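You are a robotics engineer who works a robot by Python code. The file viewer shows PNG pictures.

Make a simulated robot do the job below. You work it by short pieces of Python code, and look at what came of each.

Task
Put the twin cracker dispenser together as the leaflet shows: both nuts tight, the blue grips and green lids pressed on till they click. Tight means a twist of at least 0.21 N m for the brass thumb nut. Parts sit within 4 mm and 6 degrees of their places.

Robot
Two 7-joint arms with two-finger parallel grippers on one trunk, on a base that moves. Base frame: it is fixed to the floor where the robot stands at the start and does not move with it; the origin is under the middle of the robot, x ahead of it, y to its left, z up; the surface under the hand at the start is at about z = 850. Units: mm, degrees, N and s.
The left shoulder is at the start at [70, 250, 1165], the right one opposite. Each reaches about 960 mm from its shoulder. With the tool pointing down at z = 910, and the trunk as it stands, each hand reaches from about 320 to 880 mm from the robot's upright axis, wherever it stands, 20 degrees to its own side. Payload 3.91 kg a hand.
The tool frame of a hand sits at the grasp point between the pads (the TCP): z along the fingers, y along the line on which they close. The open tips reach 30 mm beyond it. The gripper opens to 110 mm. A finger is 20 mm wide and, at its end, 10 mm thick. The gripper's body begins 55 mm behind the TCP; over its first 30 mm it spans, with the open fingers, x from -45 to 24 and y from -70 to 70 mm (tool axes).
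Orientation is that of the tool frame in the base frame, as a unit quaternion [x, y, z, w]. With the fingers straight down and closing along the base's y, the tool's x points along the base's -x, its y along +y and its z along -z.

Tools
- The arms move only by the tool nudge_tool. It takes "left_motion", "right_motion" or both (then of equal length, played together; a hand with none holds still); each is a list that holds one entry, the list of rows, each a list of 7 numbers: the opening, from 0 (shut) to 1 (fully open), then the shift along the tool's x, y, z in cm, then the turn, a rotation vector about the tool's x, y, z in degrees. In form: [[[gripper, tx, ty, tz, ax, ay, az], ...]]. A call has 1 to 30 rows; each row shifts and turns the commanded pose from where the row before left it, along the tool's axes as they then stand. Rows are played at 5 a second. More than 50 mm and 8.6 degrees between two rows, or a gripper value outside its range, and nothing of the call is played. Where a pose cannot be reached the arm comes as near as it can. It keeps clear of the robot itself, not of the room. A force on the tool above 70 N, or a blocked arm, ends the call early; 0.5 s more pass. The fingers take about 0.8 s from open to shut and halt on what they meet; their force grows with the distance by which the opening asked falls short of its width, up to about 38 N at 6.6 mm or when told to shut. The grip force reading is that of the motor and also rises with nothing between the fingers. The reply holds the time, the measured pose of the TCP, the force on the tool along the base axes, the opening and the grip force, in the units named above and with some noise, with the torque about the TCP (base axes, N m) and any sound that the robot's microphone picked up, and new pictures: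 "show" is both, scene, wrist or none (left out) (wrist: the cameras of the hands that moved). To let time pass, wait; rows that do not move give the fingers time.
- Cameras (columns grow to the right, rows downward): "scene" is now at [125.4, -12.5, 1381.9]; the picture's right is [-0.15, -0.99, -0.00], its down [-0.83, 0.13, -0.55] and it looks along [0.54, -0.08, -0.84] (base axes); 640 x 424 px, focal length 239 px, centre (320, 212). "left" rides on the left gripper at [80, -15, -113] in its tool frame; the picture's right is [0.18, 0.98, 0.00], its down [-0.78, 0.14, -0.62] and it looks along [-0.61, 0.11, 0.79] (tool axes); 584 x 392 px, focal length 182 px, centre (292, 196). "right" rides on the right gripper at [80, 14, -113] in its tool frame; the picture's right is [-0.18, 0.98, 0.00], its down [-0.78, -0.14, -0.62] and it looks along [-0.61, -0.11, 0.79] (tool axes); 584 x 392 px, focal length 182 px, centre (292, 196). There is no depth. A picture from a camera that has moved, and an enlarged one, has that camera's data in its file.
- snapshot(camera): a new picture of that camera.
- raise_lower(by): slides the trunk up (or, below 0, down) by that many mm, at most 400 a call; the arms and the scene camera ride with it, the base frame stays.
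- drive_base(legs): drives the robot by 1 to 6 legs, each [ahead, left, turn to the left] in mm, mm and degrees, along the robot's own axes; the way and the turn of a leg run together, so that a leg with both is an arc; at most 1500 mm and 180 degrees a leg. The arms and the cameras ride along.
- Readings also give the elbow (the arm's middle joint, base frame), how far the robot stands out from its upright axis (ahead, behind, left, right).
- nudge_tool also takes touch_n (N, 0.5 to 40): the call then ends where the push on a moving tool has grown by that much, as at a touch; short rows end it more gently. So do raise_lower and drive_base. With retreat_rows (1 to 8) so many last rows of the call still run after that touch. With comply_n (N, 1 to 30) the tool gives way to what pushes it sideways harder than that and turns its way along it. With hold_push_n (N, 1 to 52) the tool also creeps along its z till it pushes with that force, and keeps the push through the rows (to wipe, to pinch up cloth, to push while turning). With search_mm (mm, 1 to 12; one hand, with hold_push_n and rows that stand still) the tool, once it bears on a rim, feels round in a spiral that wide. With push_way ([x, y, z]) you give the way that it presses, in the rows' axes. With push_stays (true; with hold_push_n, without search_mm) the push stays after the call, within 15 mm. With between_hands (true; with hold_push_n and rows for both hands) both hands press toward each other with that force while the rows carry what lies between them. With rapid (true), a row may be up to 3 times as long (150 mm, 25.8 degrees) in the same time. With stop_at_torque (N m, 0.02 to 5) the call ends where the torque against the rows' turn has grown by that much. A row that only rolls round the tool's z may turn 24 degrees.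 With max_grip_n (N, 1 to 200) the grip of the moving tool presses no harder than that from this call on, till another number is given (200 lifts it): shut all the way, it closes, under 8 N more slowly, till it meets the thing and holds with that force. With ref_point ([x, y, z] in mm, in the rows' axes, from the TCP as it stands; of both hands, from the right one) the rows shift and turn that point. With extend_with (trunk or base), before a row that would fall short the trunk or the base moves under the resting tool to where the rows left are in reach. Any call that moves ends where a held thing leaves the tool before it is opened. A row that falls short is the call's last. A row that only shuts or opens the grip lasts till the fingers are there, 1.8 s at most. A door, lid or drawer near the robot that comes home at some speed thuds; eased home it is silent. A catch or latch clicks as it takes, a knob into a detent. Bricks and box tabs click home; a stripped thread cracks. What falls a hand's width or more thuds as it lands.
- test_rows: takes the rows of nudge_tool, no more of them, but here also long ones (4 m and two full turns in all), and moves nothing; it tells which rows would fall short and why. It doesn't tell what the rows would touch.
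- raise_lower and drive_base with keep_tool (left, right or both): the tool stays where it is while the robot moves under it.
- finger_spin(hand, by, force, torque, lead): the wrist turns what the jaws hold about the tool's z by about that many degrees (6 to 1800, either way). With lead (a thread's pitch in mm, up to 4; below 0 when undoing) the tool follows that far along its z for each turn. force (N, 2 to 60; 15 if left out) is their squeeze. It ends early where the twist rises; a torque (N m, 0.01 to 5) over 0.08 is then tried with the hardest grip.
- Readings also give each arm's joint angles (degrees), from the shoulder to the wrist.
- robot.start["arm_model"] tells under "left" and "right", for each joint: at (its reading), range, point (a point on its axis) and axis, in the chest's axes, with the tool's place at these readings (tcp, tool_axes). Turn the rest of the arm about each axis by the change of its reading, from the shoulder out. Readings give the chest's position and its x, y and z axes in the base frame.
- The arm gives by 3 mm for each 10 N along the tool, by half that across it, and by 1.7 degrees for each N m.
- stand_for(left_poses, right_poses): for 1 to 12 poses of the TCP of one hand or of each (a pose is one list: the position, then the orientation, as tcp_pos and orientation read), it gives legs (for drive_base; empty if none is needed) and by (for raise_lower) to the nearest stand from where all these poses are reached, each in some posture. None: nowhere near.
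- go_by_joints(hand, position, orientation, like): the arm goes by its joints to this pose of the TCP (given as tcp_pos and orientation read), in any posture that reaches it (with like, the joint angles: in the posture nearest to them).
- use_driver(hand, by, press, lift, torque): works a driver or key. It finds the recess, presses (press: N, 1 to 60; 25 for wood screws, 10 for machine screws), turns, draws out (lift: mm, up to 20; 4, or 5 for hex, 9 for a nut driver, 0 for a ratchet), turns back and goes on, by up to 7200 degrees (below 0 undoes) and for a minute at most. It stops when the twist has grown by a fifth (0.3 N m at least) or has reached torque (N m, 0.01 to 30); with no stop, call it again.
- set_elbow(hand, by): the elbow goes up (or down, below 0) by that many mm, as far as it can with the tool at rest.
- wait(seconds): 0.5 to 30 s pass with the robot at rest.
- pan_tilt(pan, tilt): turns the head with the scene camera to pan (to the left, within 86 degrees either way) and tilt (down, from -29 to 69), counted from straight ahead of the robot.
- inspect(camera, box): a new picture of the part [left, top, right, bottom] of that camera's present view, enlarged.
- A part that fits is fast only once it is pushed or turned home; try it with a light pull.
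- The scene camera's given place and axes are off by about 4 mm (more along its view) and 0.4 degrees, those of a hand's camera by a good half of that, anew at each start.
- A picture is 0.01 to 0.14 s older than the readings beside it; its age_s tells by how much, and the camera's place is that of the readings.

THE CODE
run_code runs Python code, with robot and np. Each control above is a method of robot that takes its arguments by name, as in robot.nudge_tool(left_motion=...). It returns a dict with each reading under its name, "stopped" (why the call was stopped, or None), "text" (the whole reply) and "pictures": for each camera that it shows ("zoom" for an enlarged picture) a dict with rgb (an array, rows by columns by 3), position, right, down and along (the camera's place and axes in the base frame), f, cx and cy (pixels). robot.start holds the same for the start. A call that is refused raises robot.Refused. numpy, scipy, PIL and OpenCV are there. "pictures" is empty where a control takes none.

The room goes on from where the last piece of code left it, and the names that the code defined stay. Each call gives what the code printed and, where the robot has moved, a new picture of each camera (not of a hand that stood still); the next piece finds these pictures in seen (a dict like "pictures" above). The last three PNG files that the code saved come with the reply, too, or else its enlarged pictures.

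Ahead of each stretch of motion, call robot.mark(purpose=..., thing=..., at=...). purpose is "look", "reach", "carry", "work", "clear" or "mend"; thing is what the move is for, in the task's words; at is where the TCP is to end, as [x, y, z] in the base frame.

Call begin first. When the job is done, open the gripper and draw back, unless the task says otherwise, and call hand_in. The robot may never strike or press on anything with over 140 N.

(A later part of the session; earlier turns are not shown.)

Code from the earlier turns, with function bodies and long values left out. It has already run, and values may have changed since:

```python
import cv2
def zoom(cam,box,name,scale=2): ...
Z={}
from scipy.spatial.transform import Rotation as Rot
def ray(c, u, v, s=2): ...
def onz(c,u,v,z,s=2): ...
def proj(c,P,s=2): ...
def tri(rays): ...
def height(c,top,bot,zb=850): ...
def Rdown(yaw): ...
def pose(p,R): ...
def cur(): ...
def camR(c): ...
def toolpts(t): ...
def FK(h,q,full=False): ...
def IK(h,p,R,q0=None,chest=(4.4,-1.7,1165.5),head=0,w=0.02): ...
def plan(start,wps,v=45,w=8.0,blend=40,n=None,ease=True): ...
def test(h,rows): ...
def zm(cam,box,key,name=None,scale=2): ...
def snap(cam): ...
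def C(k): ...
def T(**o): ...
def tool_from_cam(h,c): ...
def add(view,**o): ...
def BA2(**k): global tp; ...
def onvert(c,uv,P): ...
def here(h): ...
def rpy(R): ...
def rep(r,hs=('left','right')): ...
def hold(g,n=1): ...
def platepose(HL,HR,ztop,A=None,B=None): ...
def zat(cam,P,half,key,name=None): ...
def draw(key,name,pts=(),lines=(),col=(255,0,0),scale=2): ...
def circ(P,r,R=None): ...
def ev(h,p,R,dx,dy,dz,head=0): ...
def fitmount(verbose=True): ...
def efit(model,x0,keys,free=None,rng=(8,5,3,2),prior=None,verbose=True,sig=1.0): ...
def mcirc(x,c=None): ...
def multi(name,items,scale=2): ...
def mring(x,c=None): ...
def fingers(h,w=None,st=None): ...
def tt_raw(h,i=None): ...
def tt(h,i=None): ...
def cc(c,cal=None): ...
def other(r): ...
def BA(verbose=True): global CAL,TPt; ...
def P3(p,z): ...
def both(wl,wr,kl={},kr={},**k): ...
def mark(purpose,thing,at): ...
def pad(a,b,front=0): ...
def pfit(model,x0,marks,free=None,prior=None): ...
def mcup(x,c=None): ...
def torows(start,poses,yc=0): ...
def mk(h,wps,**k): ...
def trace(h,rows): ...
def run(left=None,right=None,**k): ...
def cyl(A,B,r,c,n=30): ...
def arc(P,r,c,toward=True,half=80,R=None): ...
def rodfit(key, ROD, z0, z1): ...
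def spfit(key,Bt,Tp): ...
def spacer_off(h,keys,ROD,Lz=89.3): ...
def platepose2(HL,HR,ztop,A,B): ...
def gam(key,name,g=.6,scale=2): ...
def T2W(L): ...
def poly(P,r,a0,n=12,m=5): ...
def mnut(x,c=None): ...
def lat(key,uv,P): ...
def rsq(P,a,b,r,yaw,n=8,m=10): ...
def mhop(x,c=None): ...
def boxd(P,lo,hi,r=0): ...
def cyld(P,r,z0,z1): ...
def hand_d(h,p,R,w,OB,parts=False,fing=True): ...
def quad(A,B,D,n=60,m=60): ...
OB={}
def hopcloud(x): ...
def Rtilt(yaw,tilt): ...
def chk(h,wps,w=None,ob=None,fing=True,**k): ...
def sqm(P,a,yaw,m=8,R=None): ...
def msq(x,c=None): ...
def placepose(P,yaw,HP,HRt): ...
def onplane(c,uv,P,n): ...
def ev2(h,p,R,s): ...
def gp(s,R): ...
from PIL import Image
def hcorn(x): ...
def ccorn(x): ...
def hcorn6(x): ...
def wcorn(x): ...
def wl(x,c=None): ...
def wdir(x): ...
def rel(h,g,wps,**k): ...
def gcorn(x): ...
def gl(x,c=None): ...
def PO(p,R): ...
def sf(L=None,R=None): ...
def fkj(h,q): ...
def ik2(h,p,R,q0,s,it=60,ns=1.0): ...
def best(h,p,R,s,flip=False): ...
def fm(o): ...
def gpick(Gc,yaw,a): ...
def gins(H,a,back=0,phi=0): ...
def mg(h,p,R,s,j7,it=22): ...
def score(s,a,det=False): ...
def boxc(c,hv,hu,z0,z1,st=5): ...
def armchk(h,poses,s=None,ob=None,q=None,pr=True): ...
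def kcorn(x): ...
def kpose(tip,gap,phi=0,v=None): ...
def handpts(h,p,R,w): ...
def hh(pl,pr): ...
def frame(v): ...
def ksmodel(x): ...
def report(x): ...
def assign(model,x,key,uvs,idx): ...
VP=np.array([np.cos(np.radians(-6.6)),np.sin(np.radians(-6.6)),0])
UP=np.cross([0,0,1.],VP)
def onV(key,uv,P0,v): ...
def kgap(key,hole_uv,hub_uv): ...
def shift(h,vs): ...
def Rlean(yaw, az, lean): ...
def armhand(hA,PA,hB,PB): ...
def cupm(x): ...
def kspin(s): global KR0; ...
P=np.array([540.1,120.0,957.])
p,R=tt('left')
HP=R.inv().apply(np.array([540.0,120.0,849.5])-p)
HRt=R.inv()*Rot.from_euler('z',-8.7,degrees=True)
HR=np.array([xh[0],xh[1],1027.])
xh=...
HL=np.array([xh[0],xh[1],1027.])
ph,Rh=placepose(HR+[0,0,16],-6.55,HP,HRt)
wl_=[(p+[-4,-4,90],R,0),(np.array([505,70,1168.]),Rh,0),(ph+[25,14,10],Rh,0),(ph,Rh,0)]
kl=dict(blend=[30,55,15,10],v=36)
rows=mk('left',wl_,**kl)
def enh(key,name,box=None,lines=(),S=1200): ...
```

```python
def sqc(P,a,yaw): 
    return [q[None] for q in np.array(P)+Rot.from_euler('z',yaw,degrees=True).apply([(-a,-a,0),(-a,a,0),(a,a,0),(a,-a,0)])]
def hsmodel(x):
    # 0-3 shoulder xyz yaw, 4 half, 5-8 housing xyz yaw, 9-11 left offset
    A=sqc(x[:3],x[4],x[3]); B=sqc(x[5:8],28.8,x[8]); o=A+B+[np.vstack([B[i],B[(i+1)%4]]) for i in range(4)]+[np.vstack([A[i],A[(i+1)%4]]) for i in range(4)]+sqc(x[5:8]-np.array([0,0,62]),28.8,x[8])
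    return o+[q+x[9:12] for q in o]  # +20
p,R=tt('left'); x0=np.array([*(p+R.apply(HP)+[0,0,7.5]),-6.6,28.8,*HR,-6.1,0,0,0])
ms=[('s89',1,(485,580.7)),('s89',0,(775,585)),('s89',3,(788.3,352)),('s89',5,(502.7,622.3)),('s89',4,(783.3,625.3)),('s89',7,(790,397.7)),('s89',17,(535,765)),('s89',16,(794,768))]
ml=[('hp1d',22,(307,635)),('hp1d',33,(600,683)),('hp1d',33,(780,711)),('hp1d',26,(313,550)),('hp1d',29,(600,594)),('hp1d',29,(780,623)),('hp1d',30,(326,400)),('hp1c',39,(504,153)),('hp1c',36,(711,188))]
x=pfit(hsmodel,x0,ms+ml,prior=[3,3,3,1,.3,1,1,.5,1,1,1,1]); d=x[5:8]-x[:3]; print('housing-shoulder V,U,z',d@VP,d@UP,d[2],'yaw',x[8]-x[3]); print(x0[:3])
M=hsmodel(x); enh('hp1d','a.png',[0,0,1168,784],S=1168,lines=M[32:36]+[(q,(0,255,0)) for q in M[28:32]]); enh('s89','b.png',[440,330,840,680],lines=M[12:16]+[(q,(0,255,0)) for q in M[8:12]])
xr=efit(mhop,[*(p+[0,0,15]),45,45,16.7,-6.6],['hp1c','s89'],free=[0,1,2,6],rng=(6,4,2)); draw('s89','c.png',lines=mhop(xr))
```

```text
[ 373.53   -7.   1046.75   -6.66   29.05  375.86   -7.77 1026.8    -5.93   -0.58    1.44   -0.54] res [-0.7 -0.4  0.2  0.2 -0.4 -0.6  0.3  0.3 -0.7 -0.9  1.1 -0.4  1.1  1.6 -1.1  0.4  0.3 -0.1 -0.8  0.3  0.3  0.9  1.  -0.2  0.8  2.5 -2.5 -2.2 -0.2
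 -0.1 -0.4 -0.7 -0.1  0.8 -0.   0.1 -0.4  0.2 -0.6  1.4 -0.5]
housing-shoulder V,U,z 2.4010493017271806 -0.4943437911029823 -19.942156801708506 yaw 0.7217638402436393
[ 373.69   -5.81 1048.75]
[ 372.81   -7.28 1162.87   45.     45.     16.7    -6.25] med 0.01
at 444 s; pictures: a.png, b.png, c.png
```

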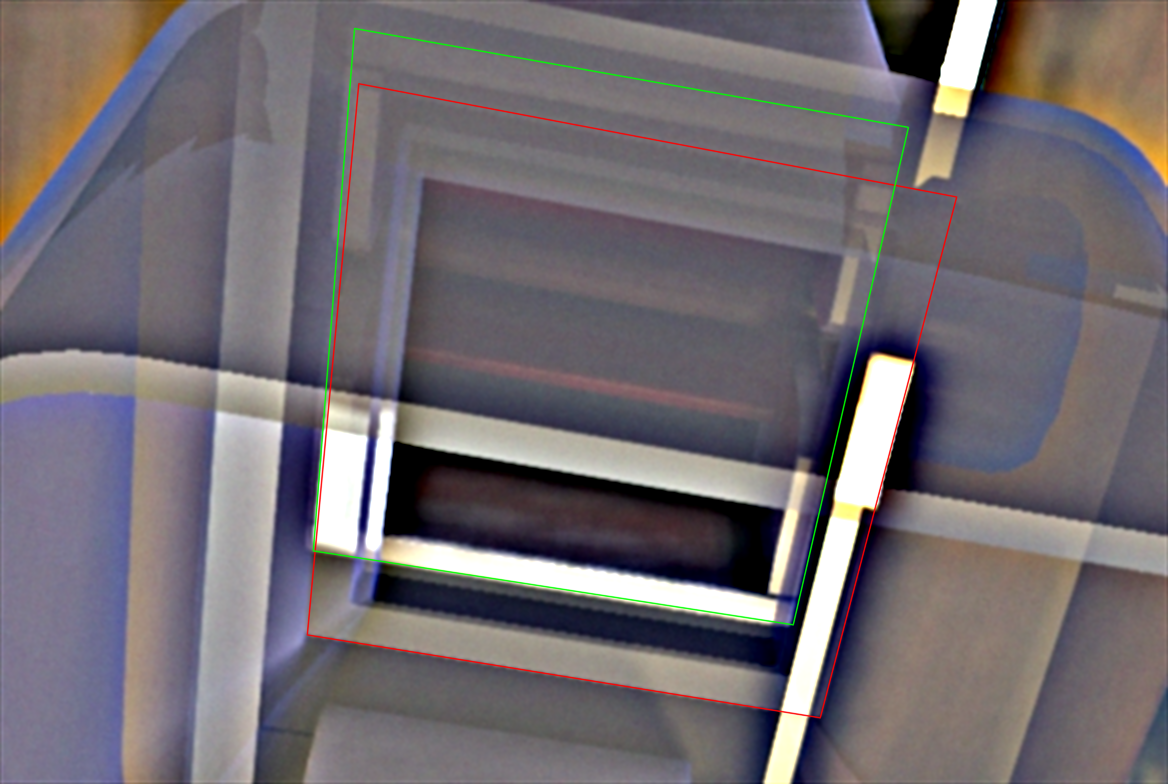

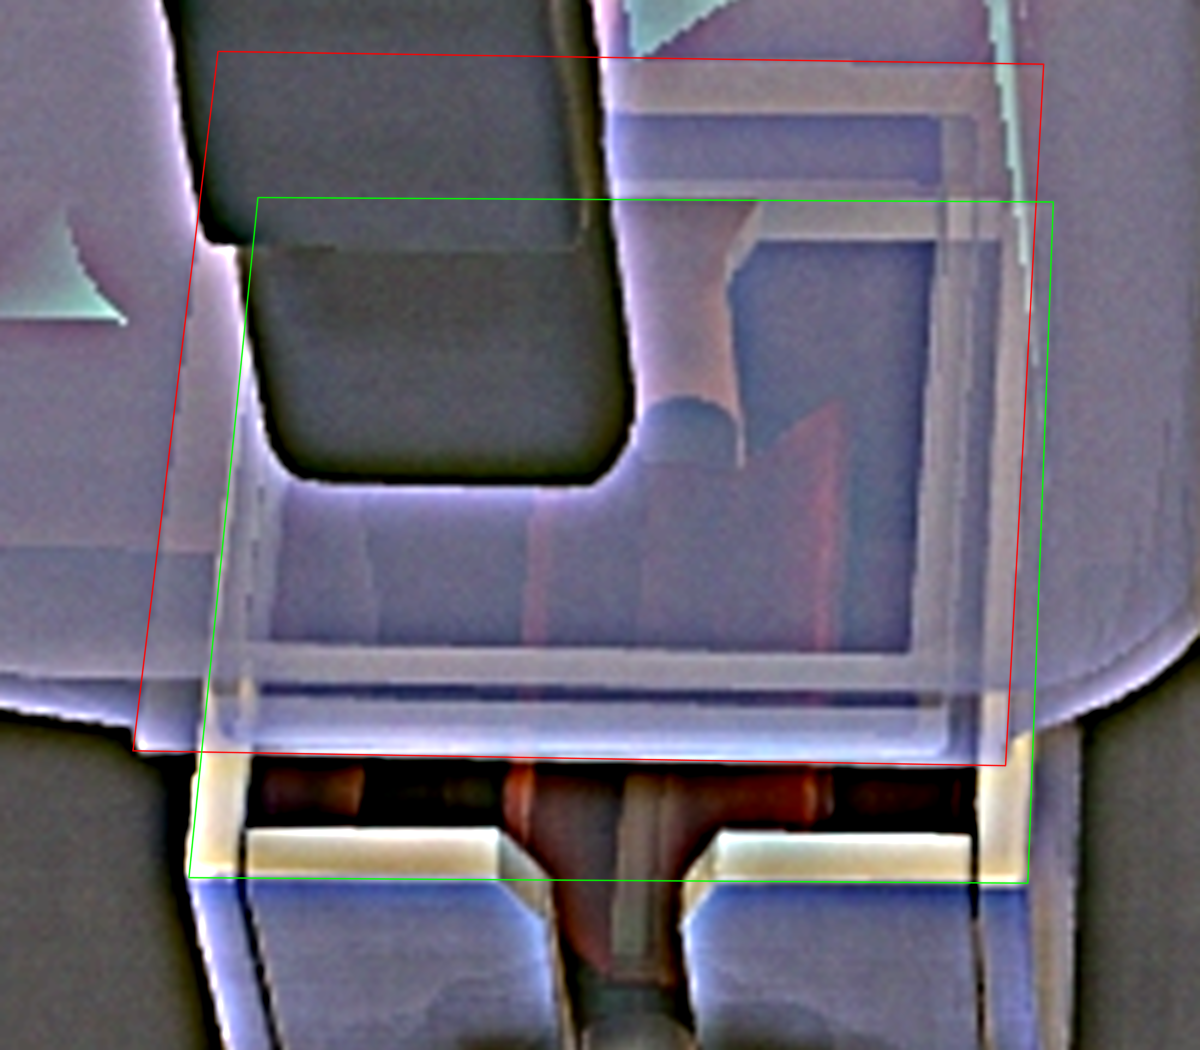

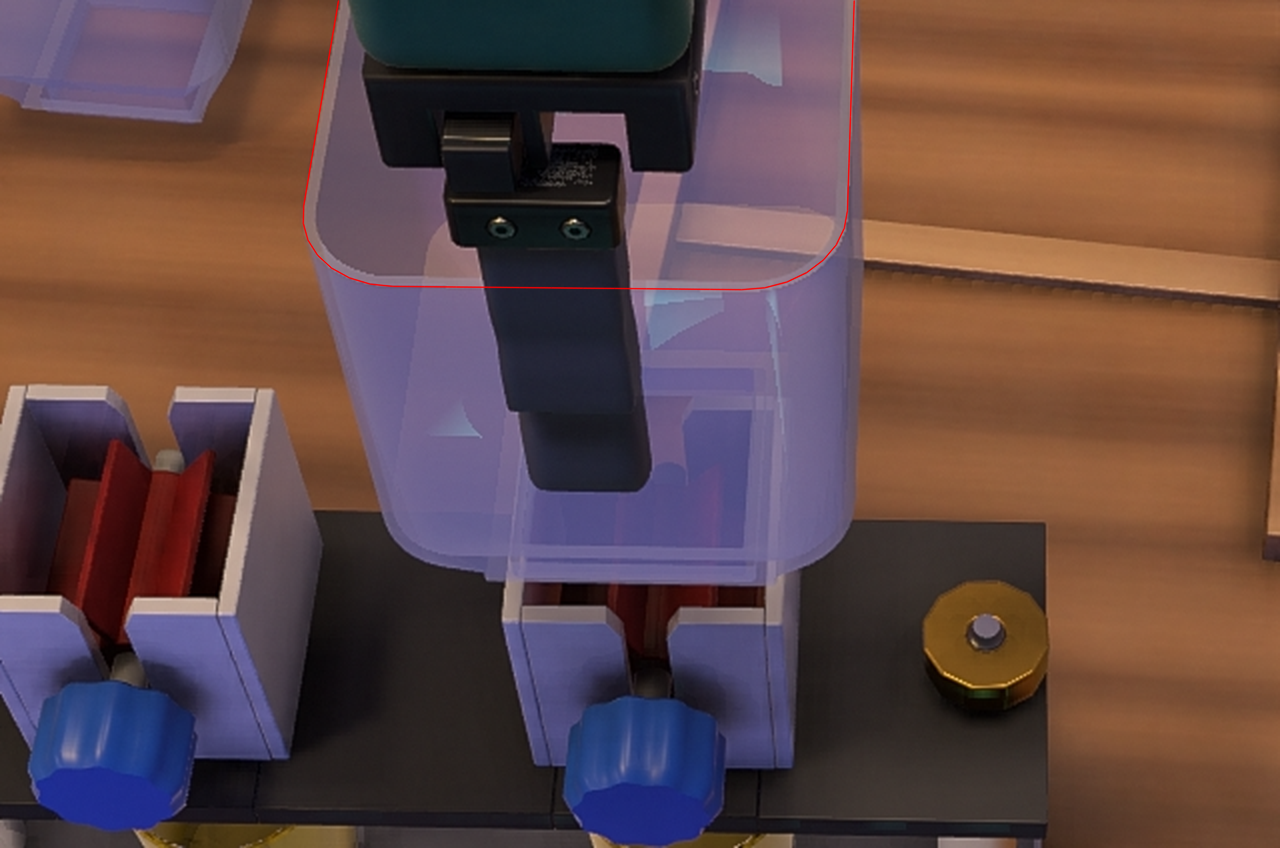

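```python
p,R=tt('left'); R2=Rot.from_euler('z',0.4,degrees=True)*R; d=2.4*VP-0.5*UP
p1=p+d+[0,0,-5]; p2=p+d+[0,0,-21.3]
mark('carry','clear hopper',p2)
rows=mk('left',[(p1,R2,0),(p2,R2,0)],v=3.5,blend=1)
run(left=rows,touch_n=4)
zat('scene',HR+[0,0,30],54,'s90','b.png'); enh('s90','a.png',[440,330,840,680])
print(p2)
```

```text
left meas-pred [ 1.57 -0.95  1.77] rot [-0.1   0.11  0.12]
t 445.5 stopped: None
left [ 376.32   -8.76 1128.63] rpy [ 0.18 -0.24 83.74] F [0.2, 0.8, 1.3] T [-0.04, 0.03, -0.01] w 89.3 gf 26.8 
   q [100.1, 17.4, -99.3, 110.7, -83.2, 81.1, -8.5] elb [338.3, 354.2, 1375.4]
[ 375.34   -8.17 1127.53]
at 446 s; pictures: scene, left, b.png, a.png
```

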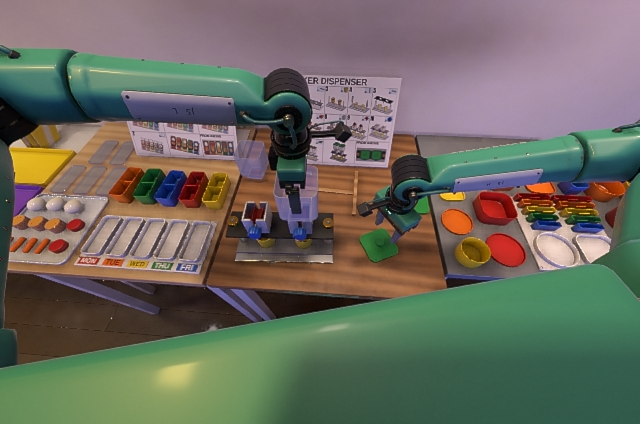

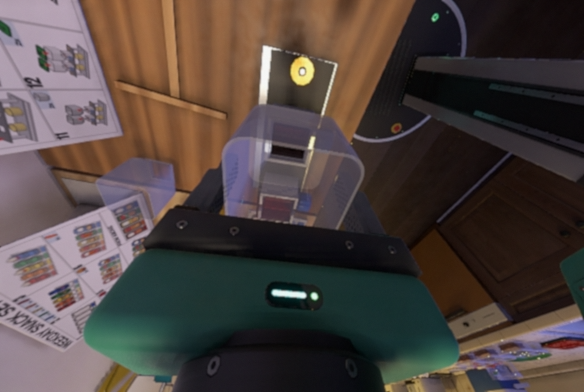

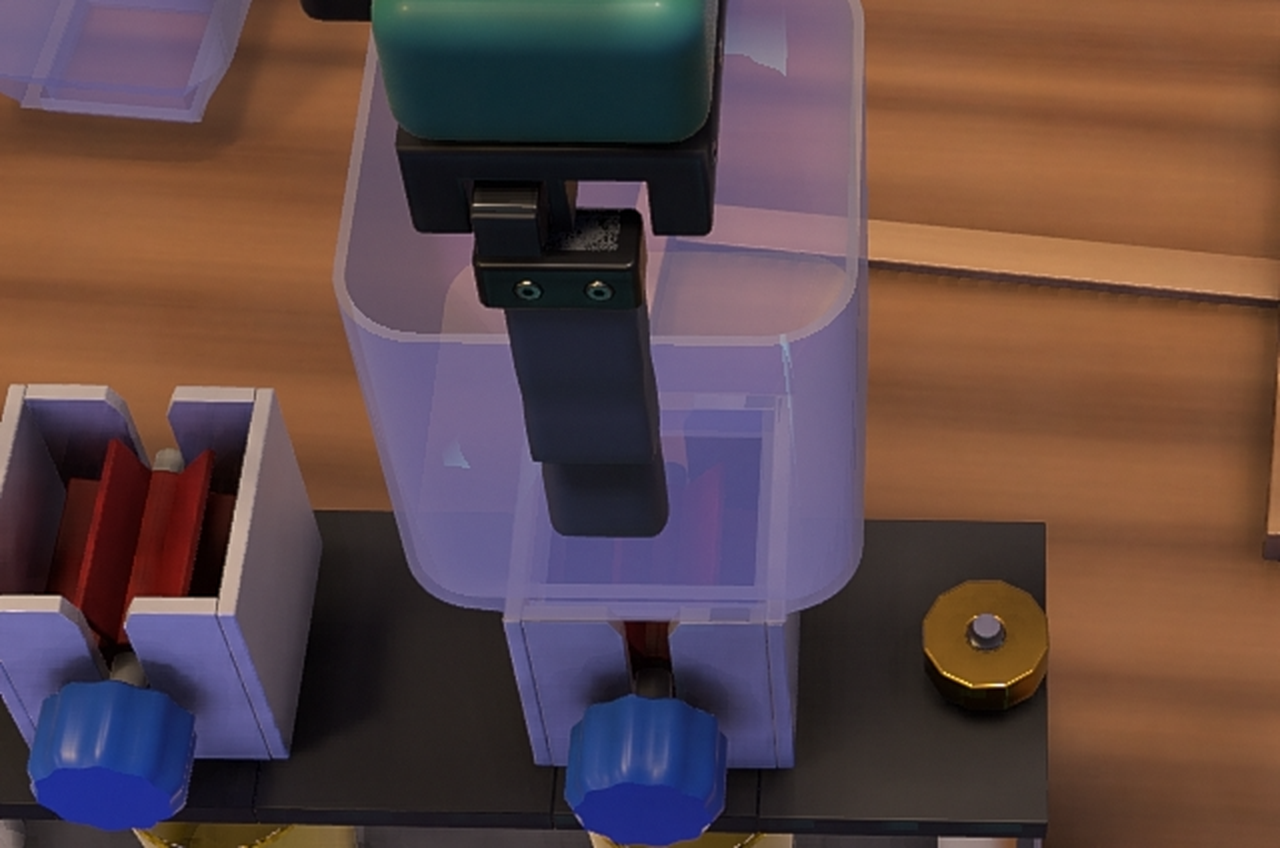

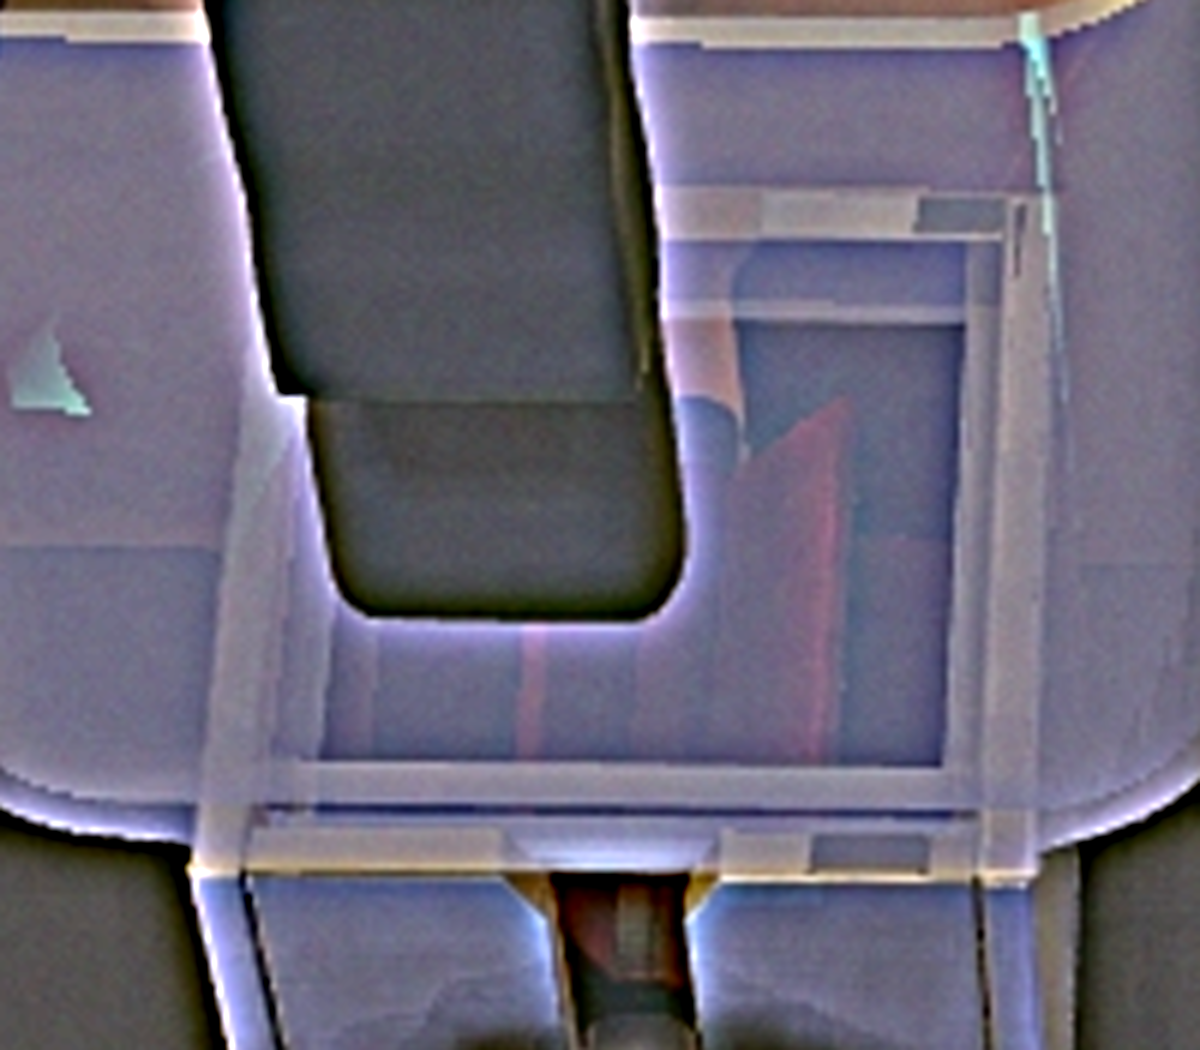

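```python
p,R=tt('left')
OB['hopR']=np.vstack([rsq([HR[0],HR[1],z],45,45,16.7,-6.2) for z in (1060,1080,1100,1120,1142)]); OB.pop('hop1',None)
hv=np.array([686.8,155.2,1030.])
wl_=[(p+[0,0,62]+22*UP,R,1.0),(np.array([560,120,1160.]),Rdown(80),1.0),(hv+[-12,-3,45],Rdown(78.2),1.0),(hv,Rdown(78.2),1.0)]
kl=dict(blend=[14,60,25,10],v=42); PL=plan((p,R,1.0),wl_,**kl); ob={k:v for k,v in OB.items() if k!='table'}
print([hand_d('left',a,b,110,ob) for a,b,g in PL]); armchk('left',PL); print(hand_d('left',hv-[0,0,73],Rdown(78.2),110,ob,True))
rows=rel('left',1.0,wl_,**kl); r=test('left',rows)
mark('reach','clear hopper',hv)
if 'every' in r['text']:
    run(left=rows)
    zat('left',[687,155,920],110,'hp2a','a.png')
    zat('scene',(HR+HL)/2+[0,0,50],60,'s91','b.png')
```

```text
[9.4, 15.0, 13.2, 15.9, 38.7, 69.3, 100.3, 131.8, 120.6, 98.7, 71.1, 44.0, 31.6]
worst margin (np.float64(0.0), 30, np.int64(6), 178, 'hopR') worst forearm (np.float64(0.0), 33, np.int64(6), 144, 'hopR') max err 0.0 q end [  87.    9. -103.   41.  -81.   79.  -75.]
{'leaf1': (72.3, 'fing'), 'leaf2': (87.9, 'fing'), 'hop2': (9.9, 'fing')}
left 14 rows: every row is in reach
left meas-pred [ 1.58 -1.54  1.48] rot [ 0.18 -0.14  0.16]
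t 449.2 stopped: None
left [ 688.24  153.79 1031.36] rpy [-0.1  -0.2  78.36] F [-0.3, -0.1, 0.8] T [-0.02, 0.02, -0.05] w 109.5 gf 0.0 
   q [86.7, 11.1, -100.0, 44.4, -84.9, 80.0, -72.6] elb [354.9, 313.0, 1285.7]
at 449 s; pictures: scene, left, a.png, b.png
```

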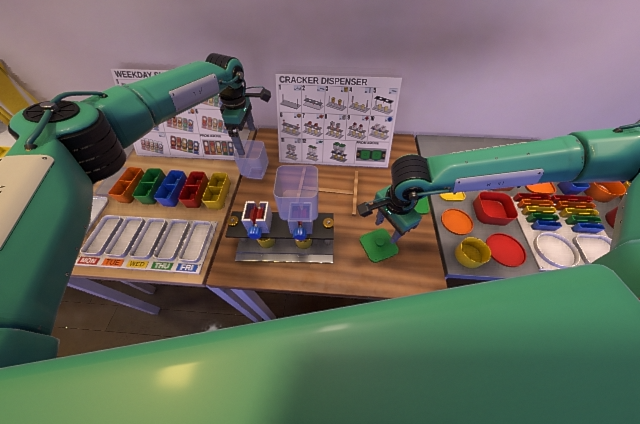

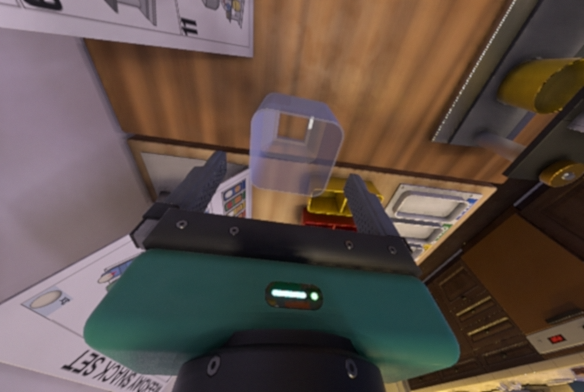

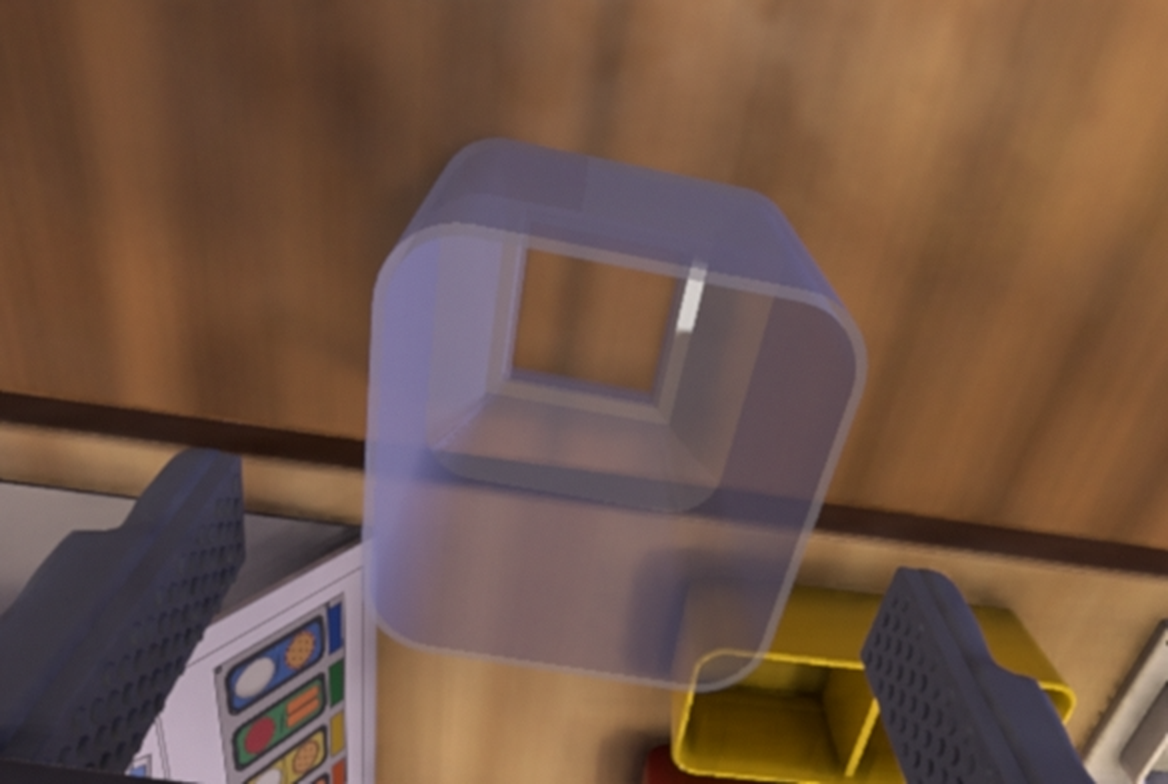

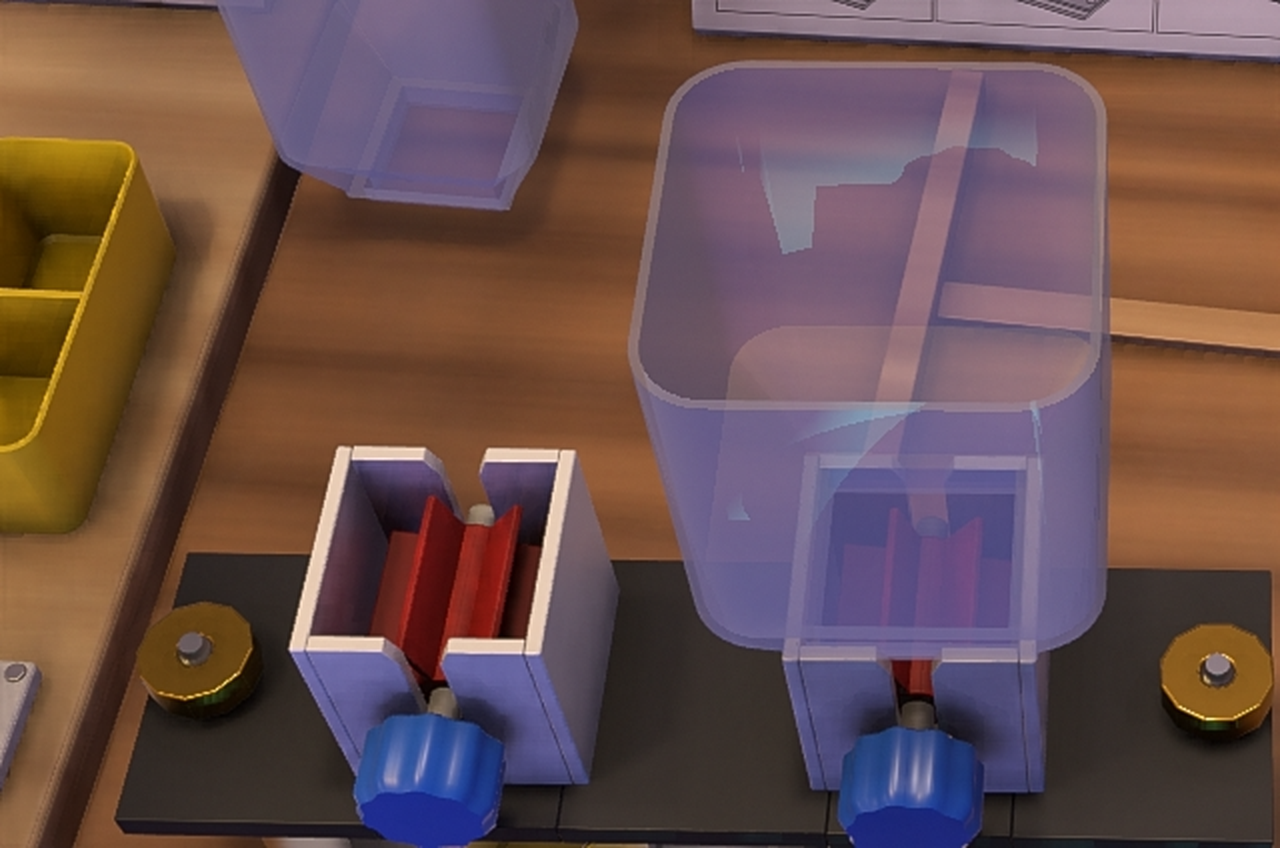

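```python
xr=efit(mhop,[686.8,155.2,972,45,45,16.7,-11.8],['hp2a'],free=[0,1,2,6],rng=(6,4,2)); draw('hp2a','b.png',lines=mhop(xr))
RIMR=efit(mhop,[*HR[:2],1142.5,45,45,16.7,-6.1],['s91'],free=[0,1,2,6],rng=(5,3,2)); draw('s91','c.png',lines=mhop(RIMR))
if np.linalg.norm(xr[:2]-[686.8,155.2])<4:
    P=np.array([xr[0],xr[1],xr[2]-15]); R=Rdown(xr[6]+90); XR2=xr
    mark('reach','clear hopper',P)
    rows=mk('left',[(P+[0,0,50],R,1.0),(P,R,0.95)],v=22,blend=5)+hold(0.0,2)
    run(left=rows,max_grip_n=30)
    zat('left',[687,155,920],150,'hp2b','a.png')
```

```text
[685.35 156.97 967.48  45.    45.    16.7  -11.83] med 0.14
[ 375.66   -8.79 1143.6    45.     45.     16.7    -6.15] med 0.22
left meas-pred [-0.17  0.09  0.97] rot [ 0.07  0.09 -0.13]
t 451.7 stopped: None
left [685.23 157.03 953.19] rpy [ 0.1  -0.05 78.04] F [1.3, -0.1, 0.0] T [-0.01, -0.02, -0.01] w 89.4 gf 30.4 
   q [80.4, 9.1, -100.9, 39.3, -86.4, 74.6, -75.5] elb [353.4, 297.9, 1239.2]
at 452 s; pictures: scene, left, b.png, c.png, a.png
```

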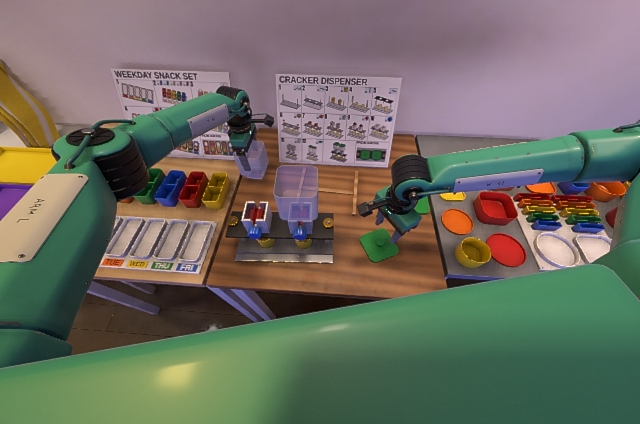

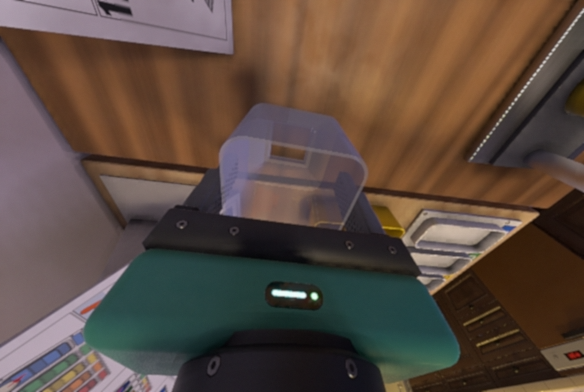

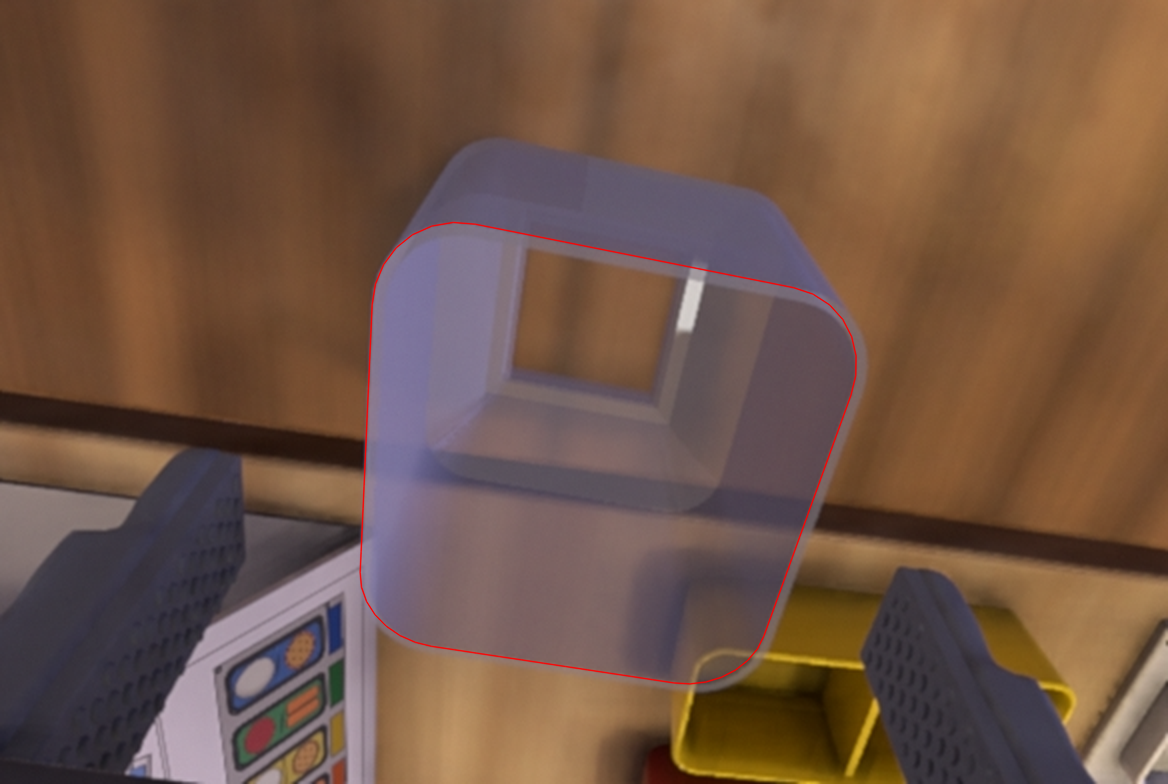

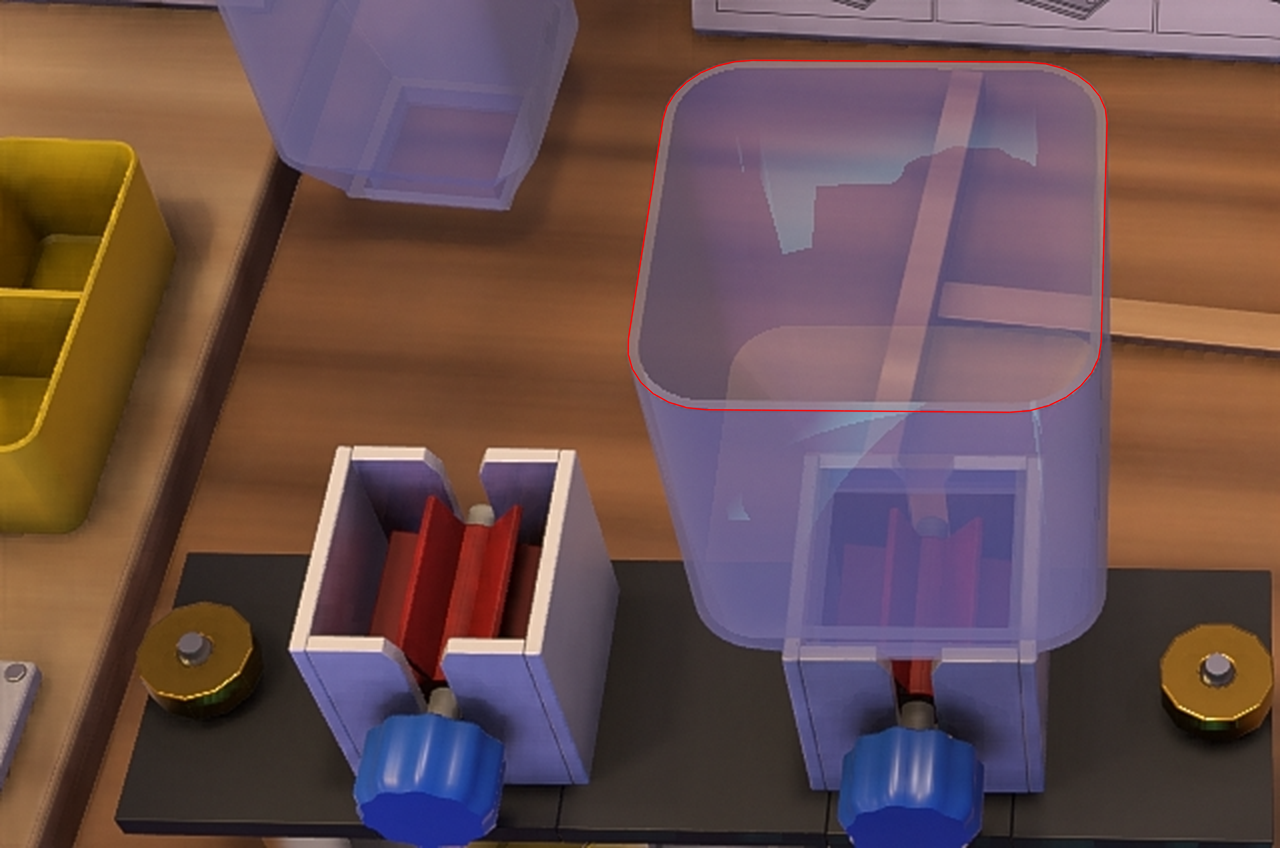

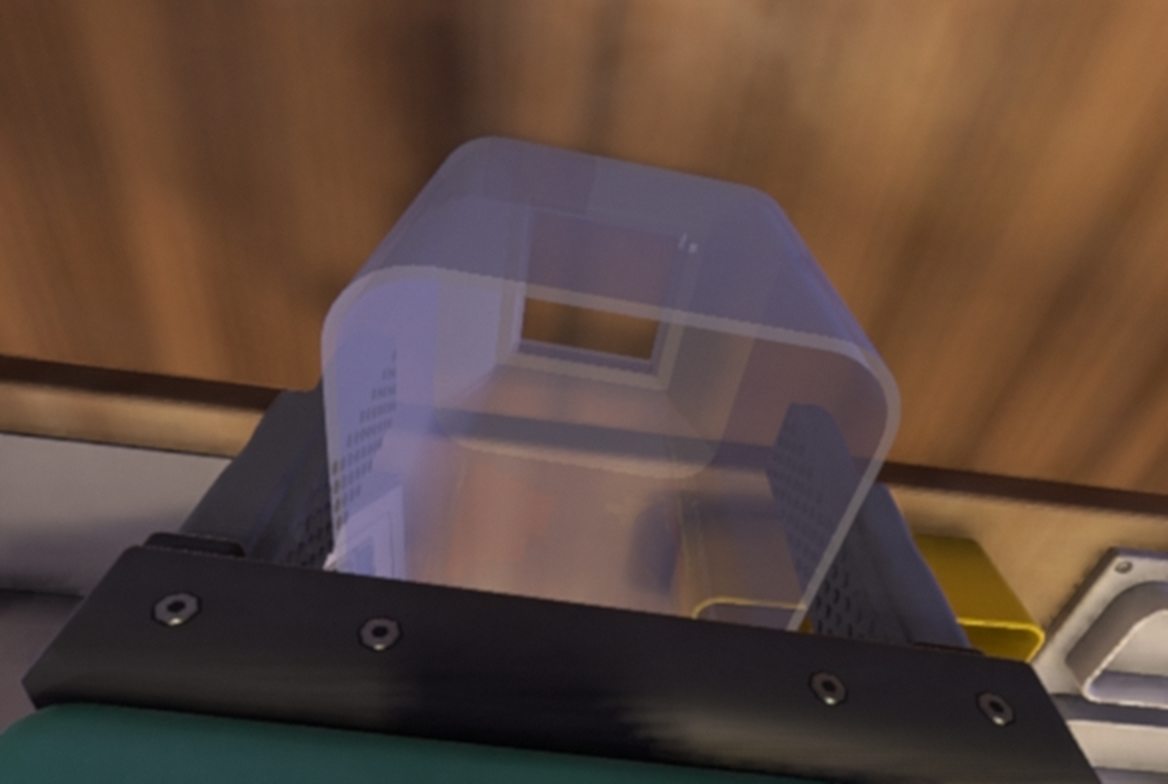

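```python
def mhopn(x,c=None):
    L=mhop(x)[0]; p,R=tt('left'); k=R.inv().apply(L-p)[:,0]>-5; i=np.argmin(k); L=np.roll(L[:-1],-i,0); k=np.roll(k[:-1],-i); return [L[k]]
xr=efit(mhopn,[685.2,155.6,971.5,45,45,16.7,-11.9],['hp2b'],free=[0,1,2],rng=(5,3,2)); draw('hp2b','c.png',lines=mhopn(xr))
p,R=tt('left'); HP=R.inv().apply(xr[:3]-[0,0,122]-p); HRt=R.inv()*Rot.from_euler('z',-11.95,degrees=True); print(HP)
ph,Rh=placepose(HL+[0,0,16]+1.5*UP,-6.4,HP,HRt); print(ph,rpy(Rh))
wl_=[(p+[-6,0,80],R,0),(np.array([570,135,1160.]),Rh,0),(ph+45*VP+8*UP+[0,0,9],Rh,0),(ph,Rh,0)]
kl=dict(blend=[30,60,15,10],v=36); rows=mk('left',wl_,**kl); r=test('left',rows); print(trace('left',rows).round(0)); armchk('left',plan(here('left'),wl_,**kl),ob={k:OB[k] for k in ('hopR','hL','leaf1','leaf2')})
mark('carry','clear hopper',ph)
if 'every' in r['text'] and abs(HP[2]-104)<4 and abs(HP[0])<4:
    run(left=rows)
    zat('left',HL+[0,0,15],49,'hp2d'); enh('hp2d','a.png',[0,0,1168,784],S=1168)
    zat('scene',HL+[0,0,30],54,'s92'); enh('s92','b.png',[440,330,840,680])
```

```text
[684.93 155.82 972.19  45.    45.    16.7  -11.9 ] med 0.2
[  1.33  -0.14 103.  ]
[ 389.69  107.07 1146.  ] [ 0.1  -0.05 83.59]
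left 14 rows: every row is in reach
[[ 684.  157.  970.]
 [ 681.  157. 1003.]
 [ 673.  156. 1036.]
 [ 654.  152. 1063.]
 [ 632.  148. 1088.]
 [ 610.  143. 1113.]
 [ 586.  138. 1136.]
 [ 557.  133. 1151.]
 [ 525.  127. 1158.]
 [ 492.  120. 1157.]
 [ 459.  114. 1156.]
 [ 426.  109. 1153.]
 [ 401.  108. 1148.]
 [ 390.  107. 1146.]]
worst margin (np.float64(0.0), 28, np.int64(4), 151, 'hopR') worst forearm (np.float64(0.0), 28, np.int64(4), 151, 'hopR') max err 0.0 q end [ 103.   33. -102.  116.  -82.   81.  -20.]
left meas-pred [-1.45  2.56 -1.3 ] rot [-0.06 -0.1  -0.15]
t 454.9 stopped: None
left [ 388.36  109.42 1144.81] rpy [-0.01  0.   83.44] F [0.4, 0.6, -1.0] T [-0.03, 0.03, 0.0] w 89.4 gf 29.7 
   q [101.5, 35.0, -99.5, 117.2, -83.0, 83.1, -19.7] elb [275.6, 464.1, 1378.5]
at 455 s; pictures: scene, left, c.png, a.png, b.png
```

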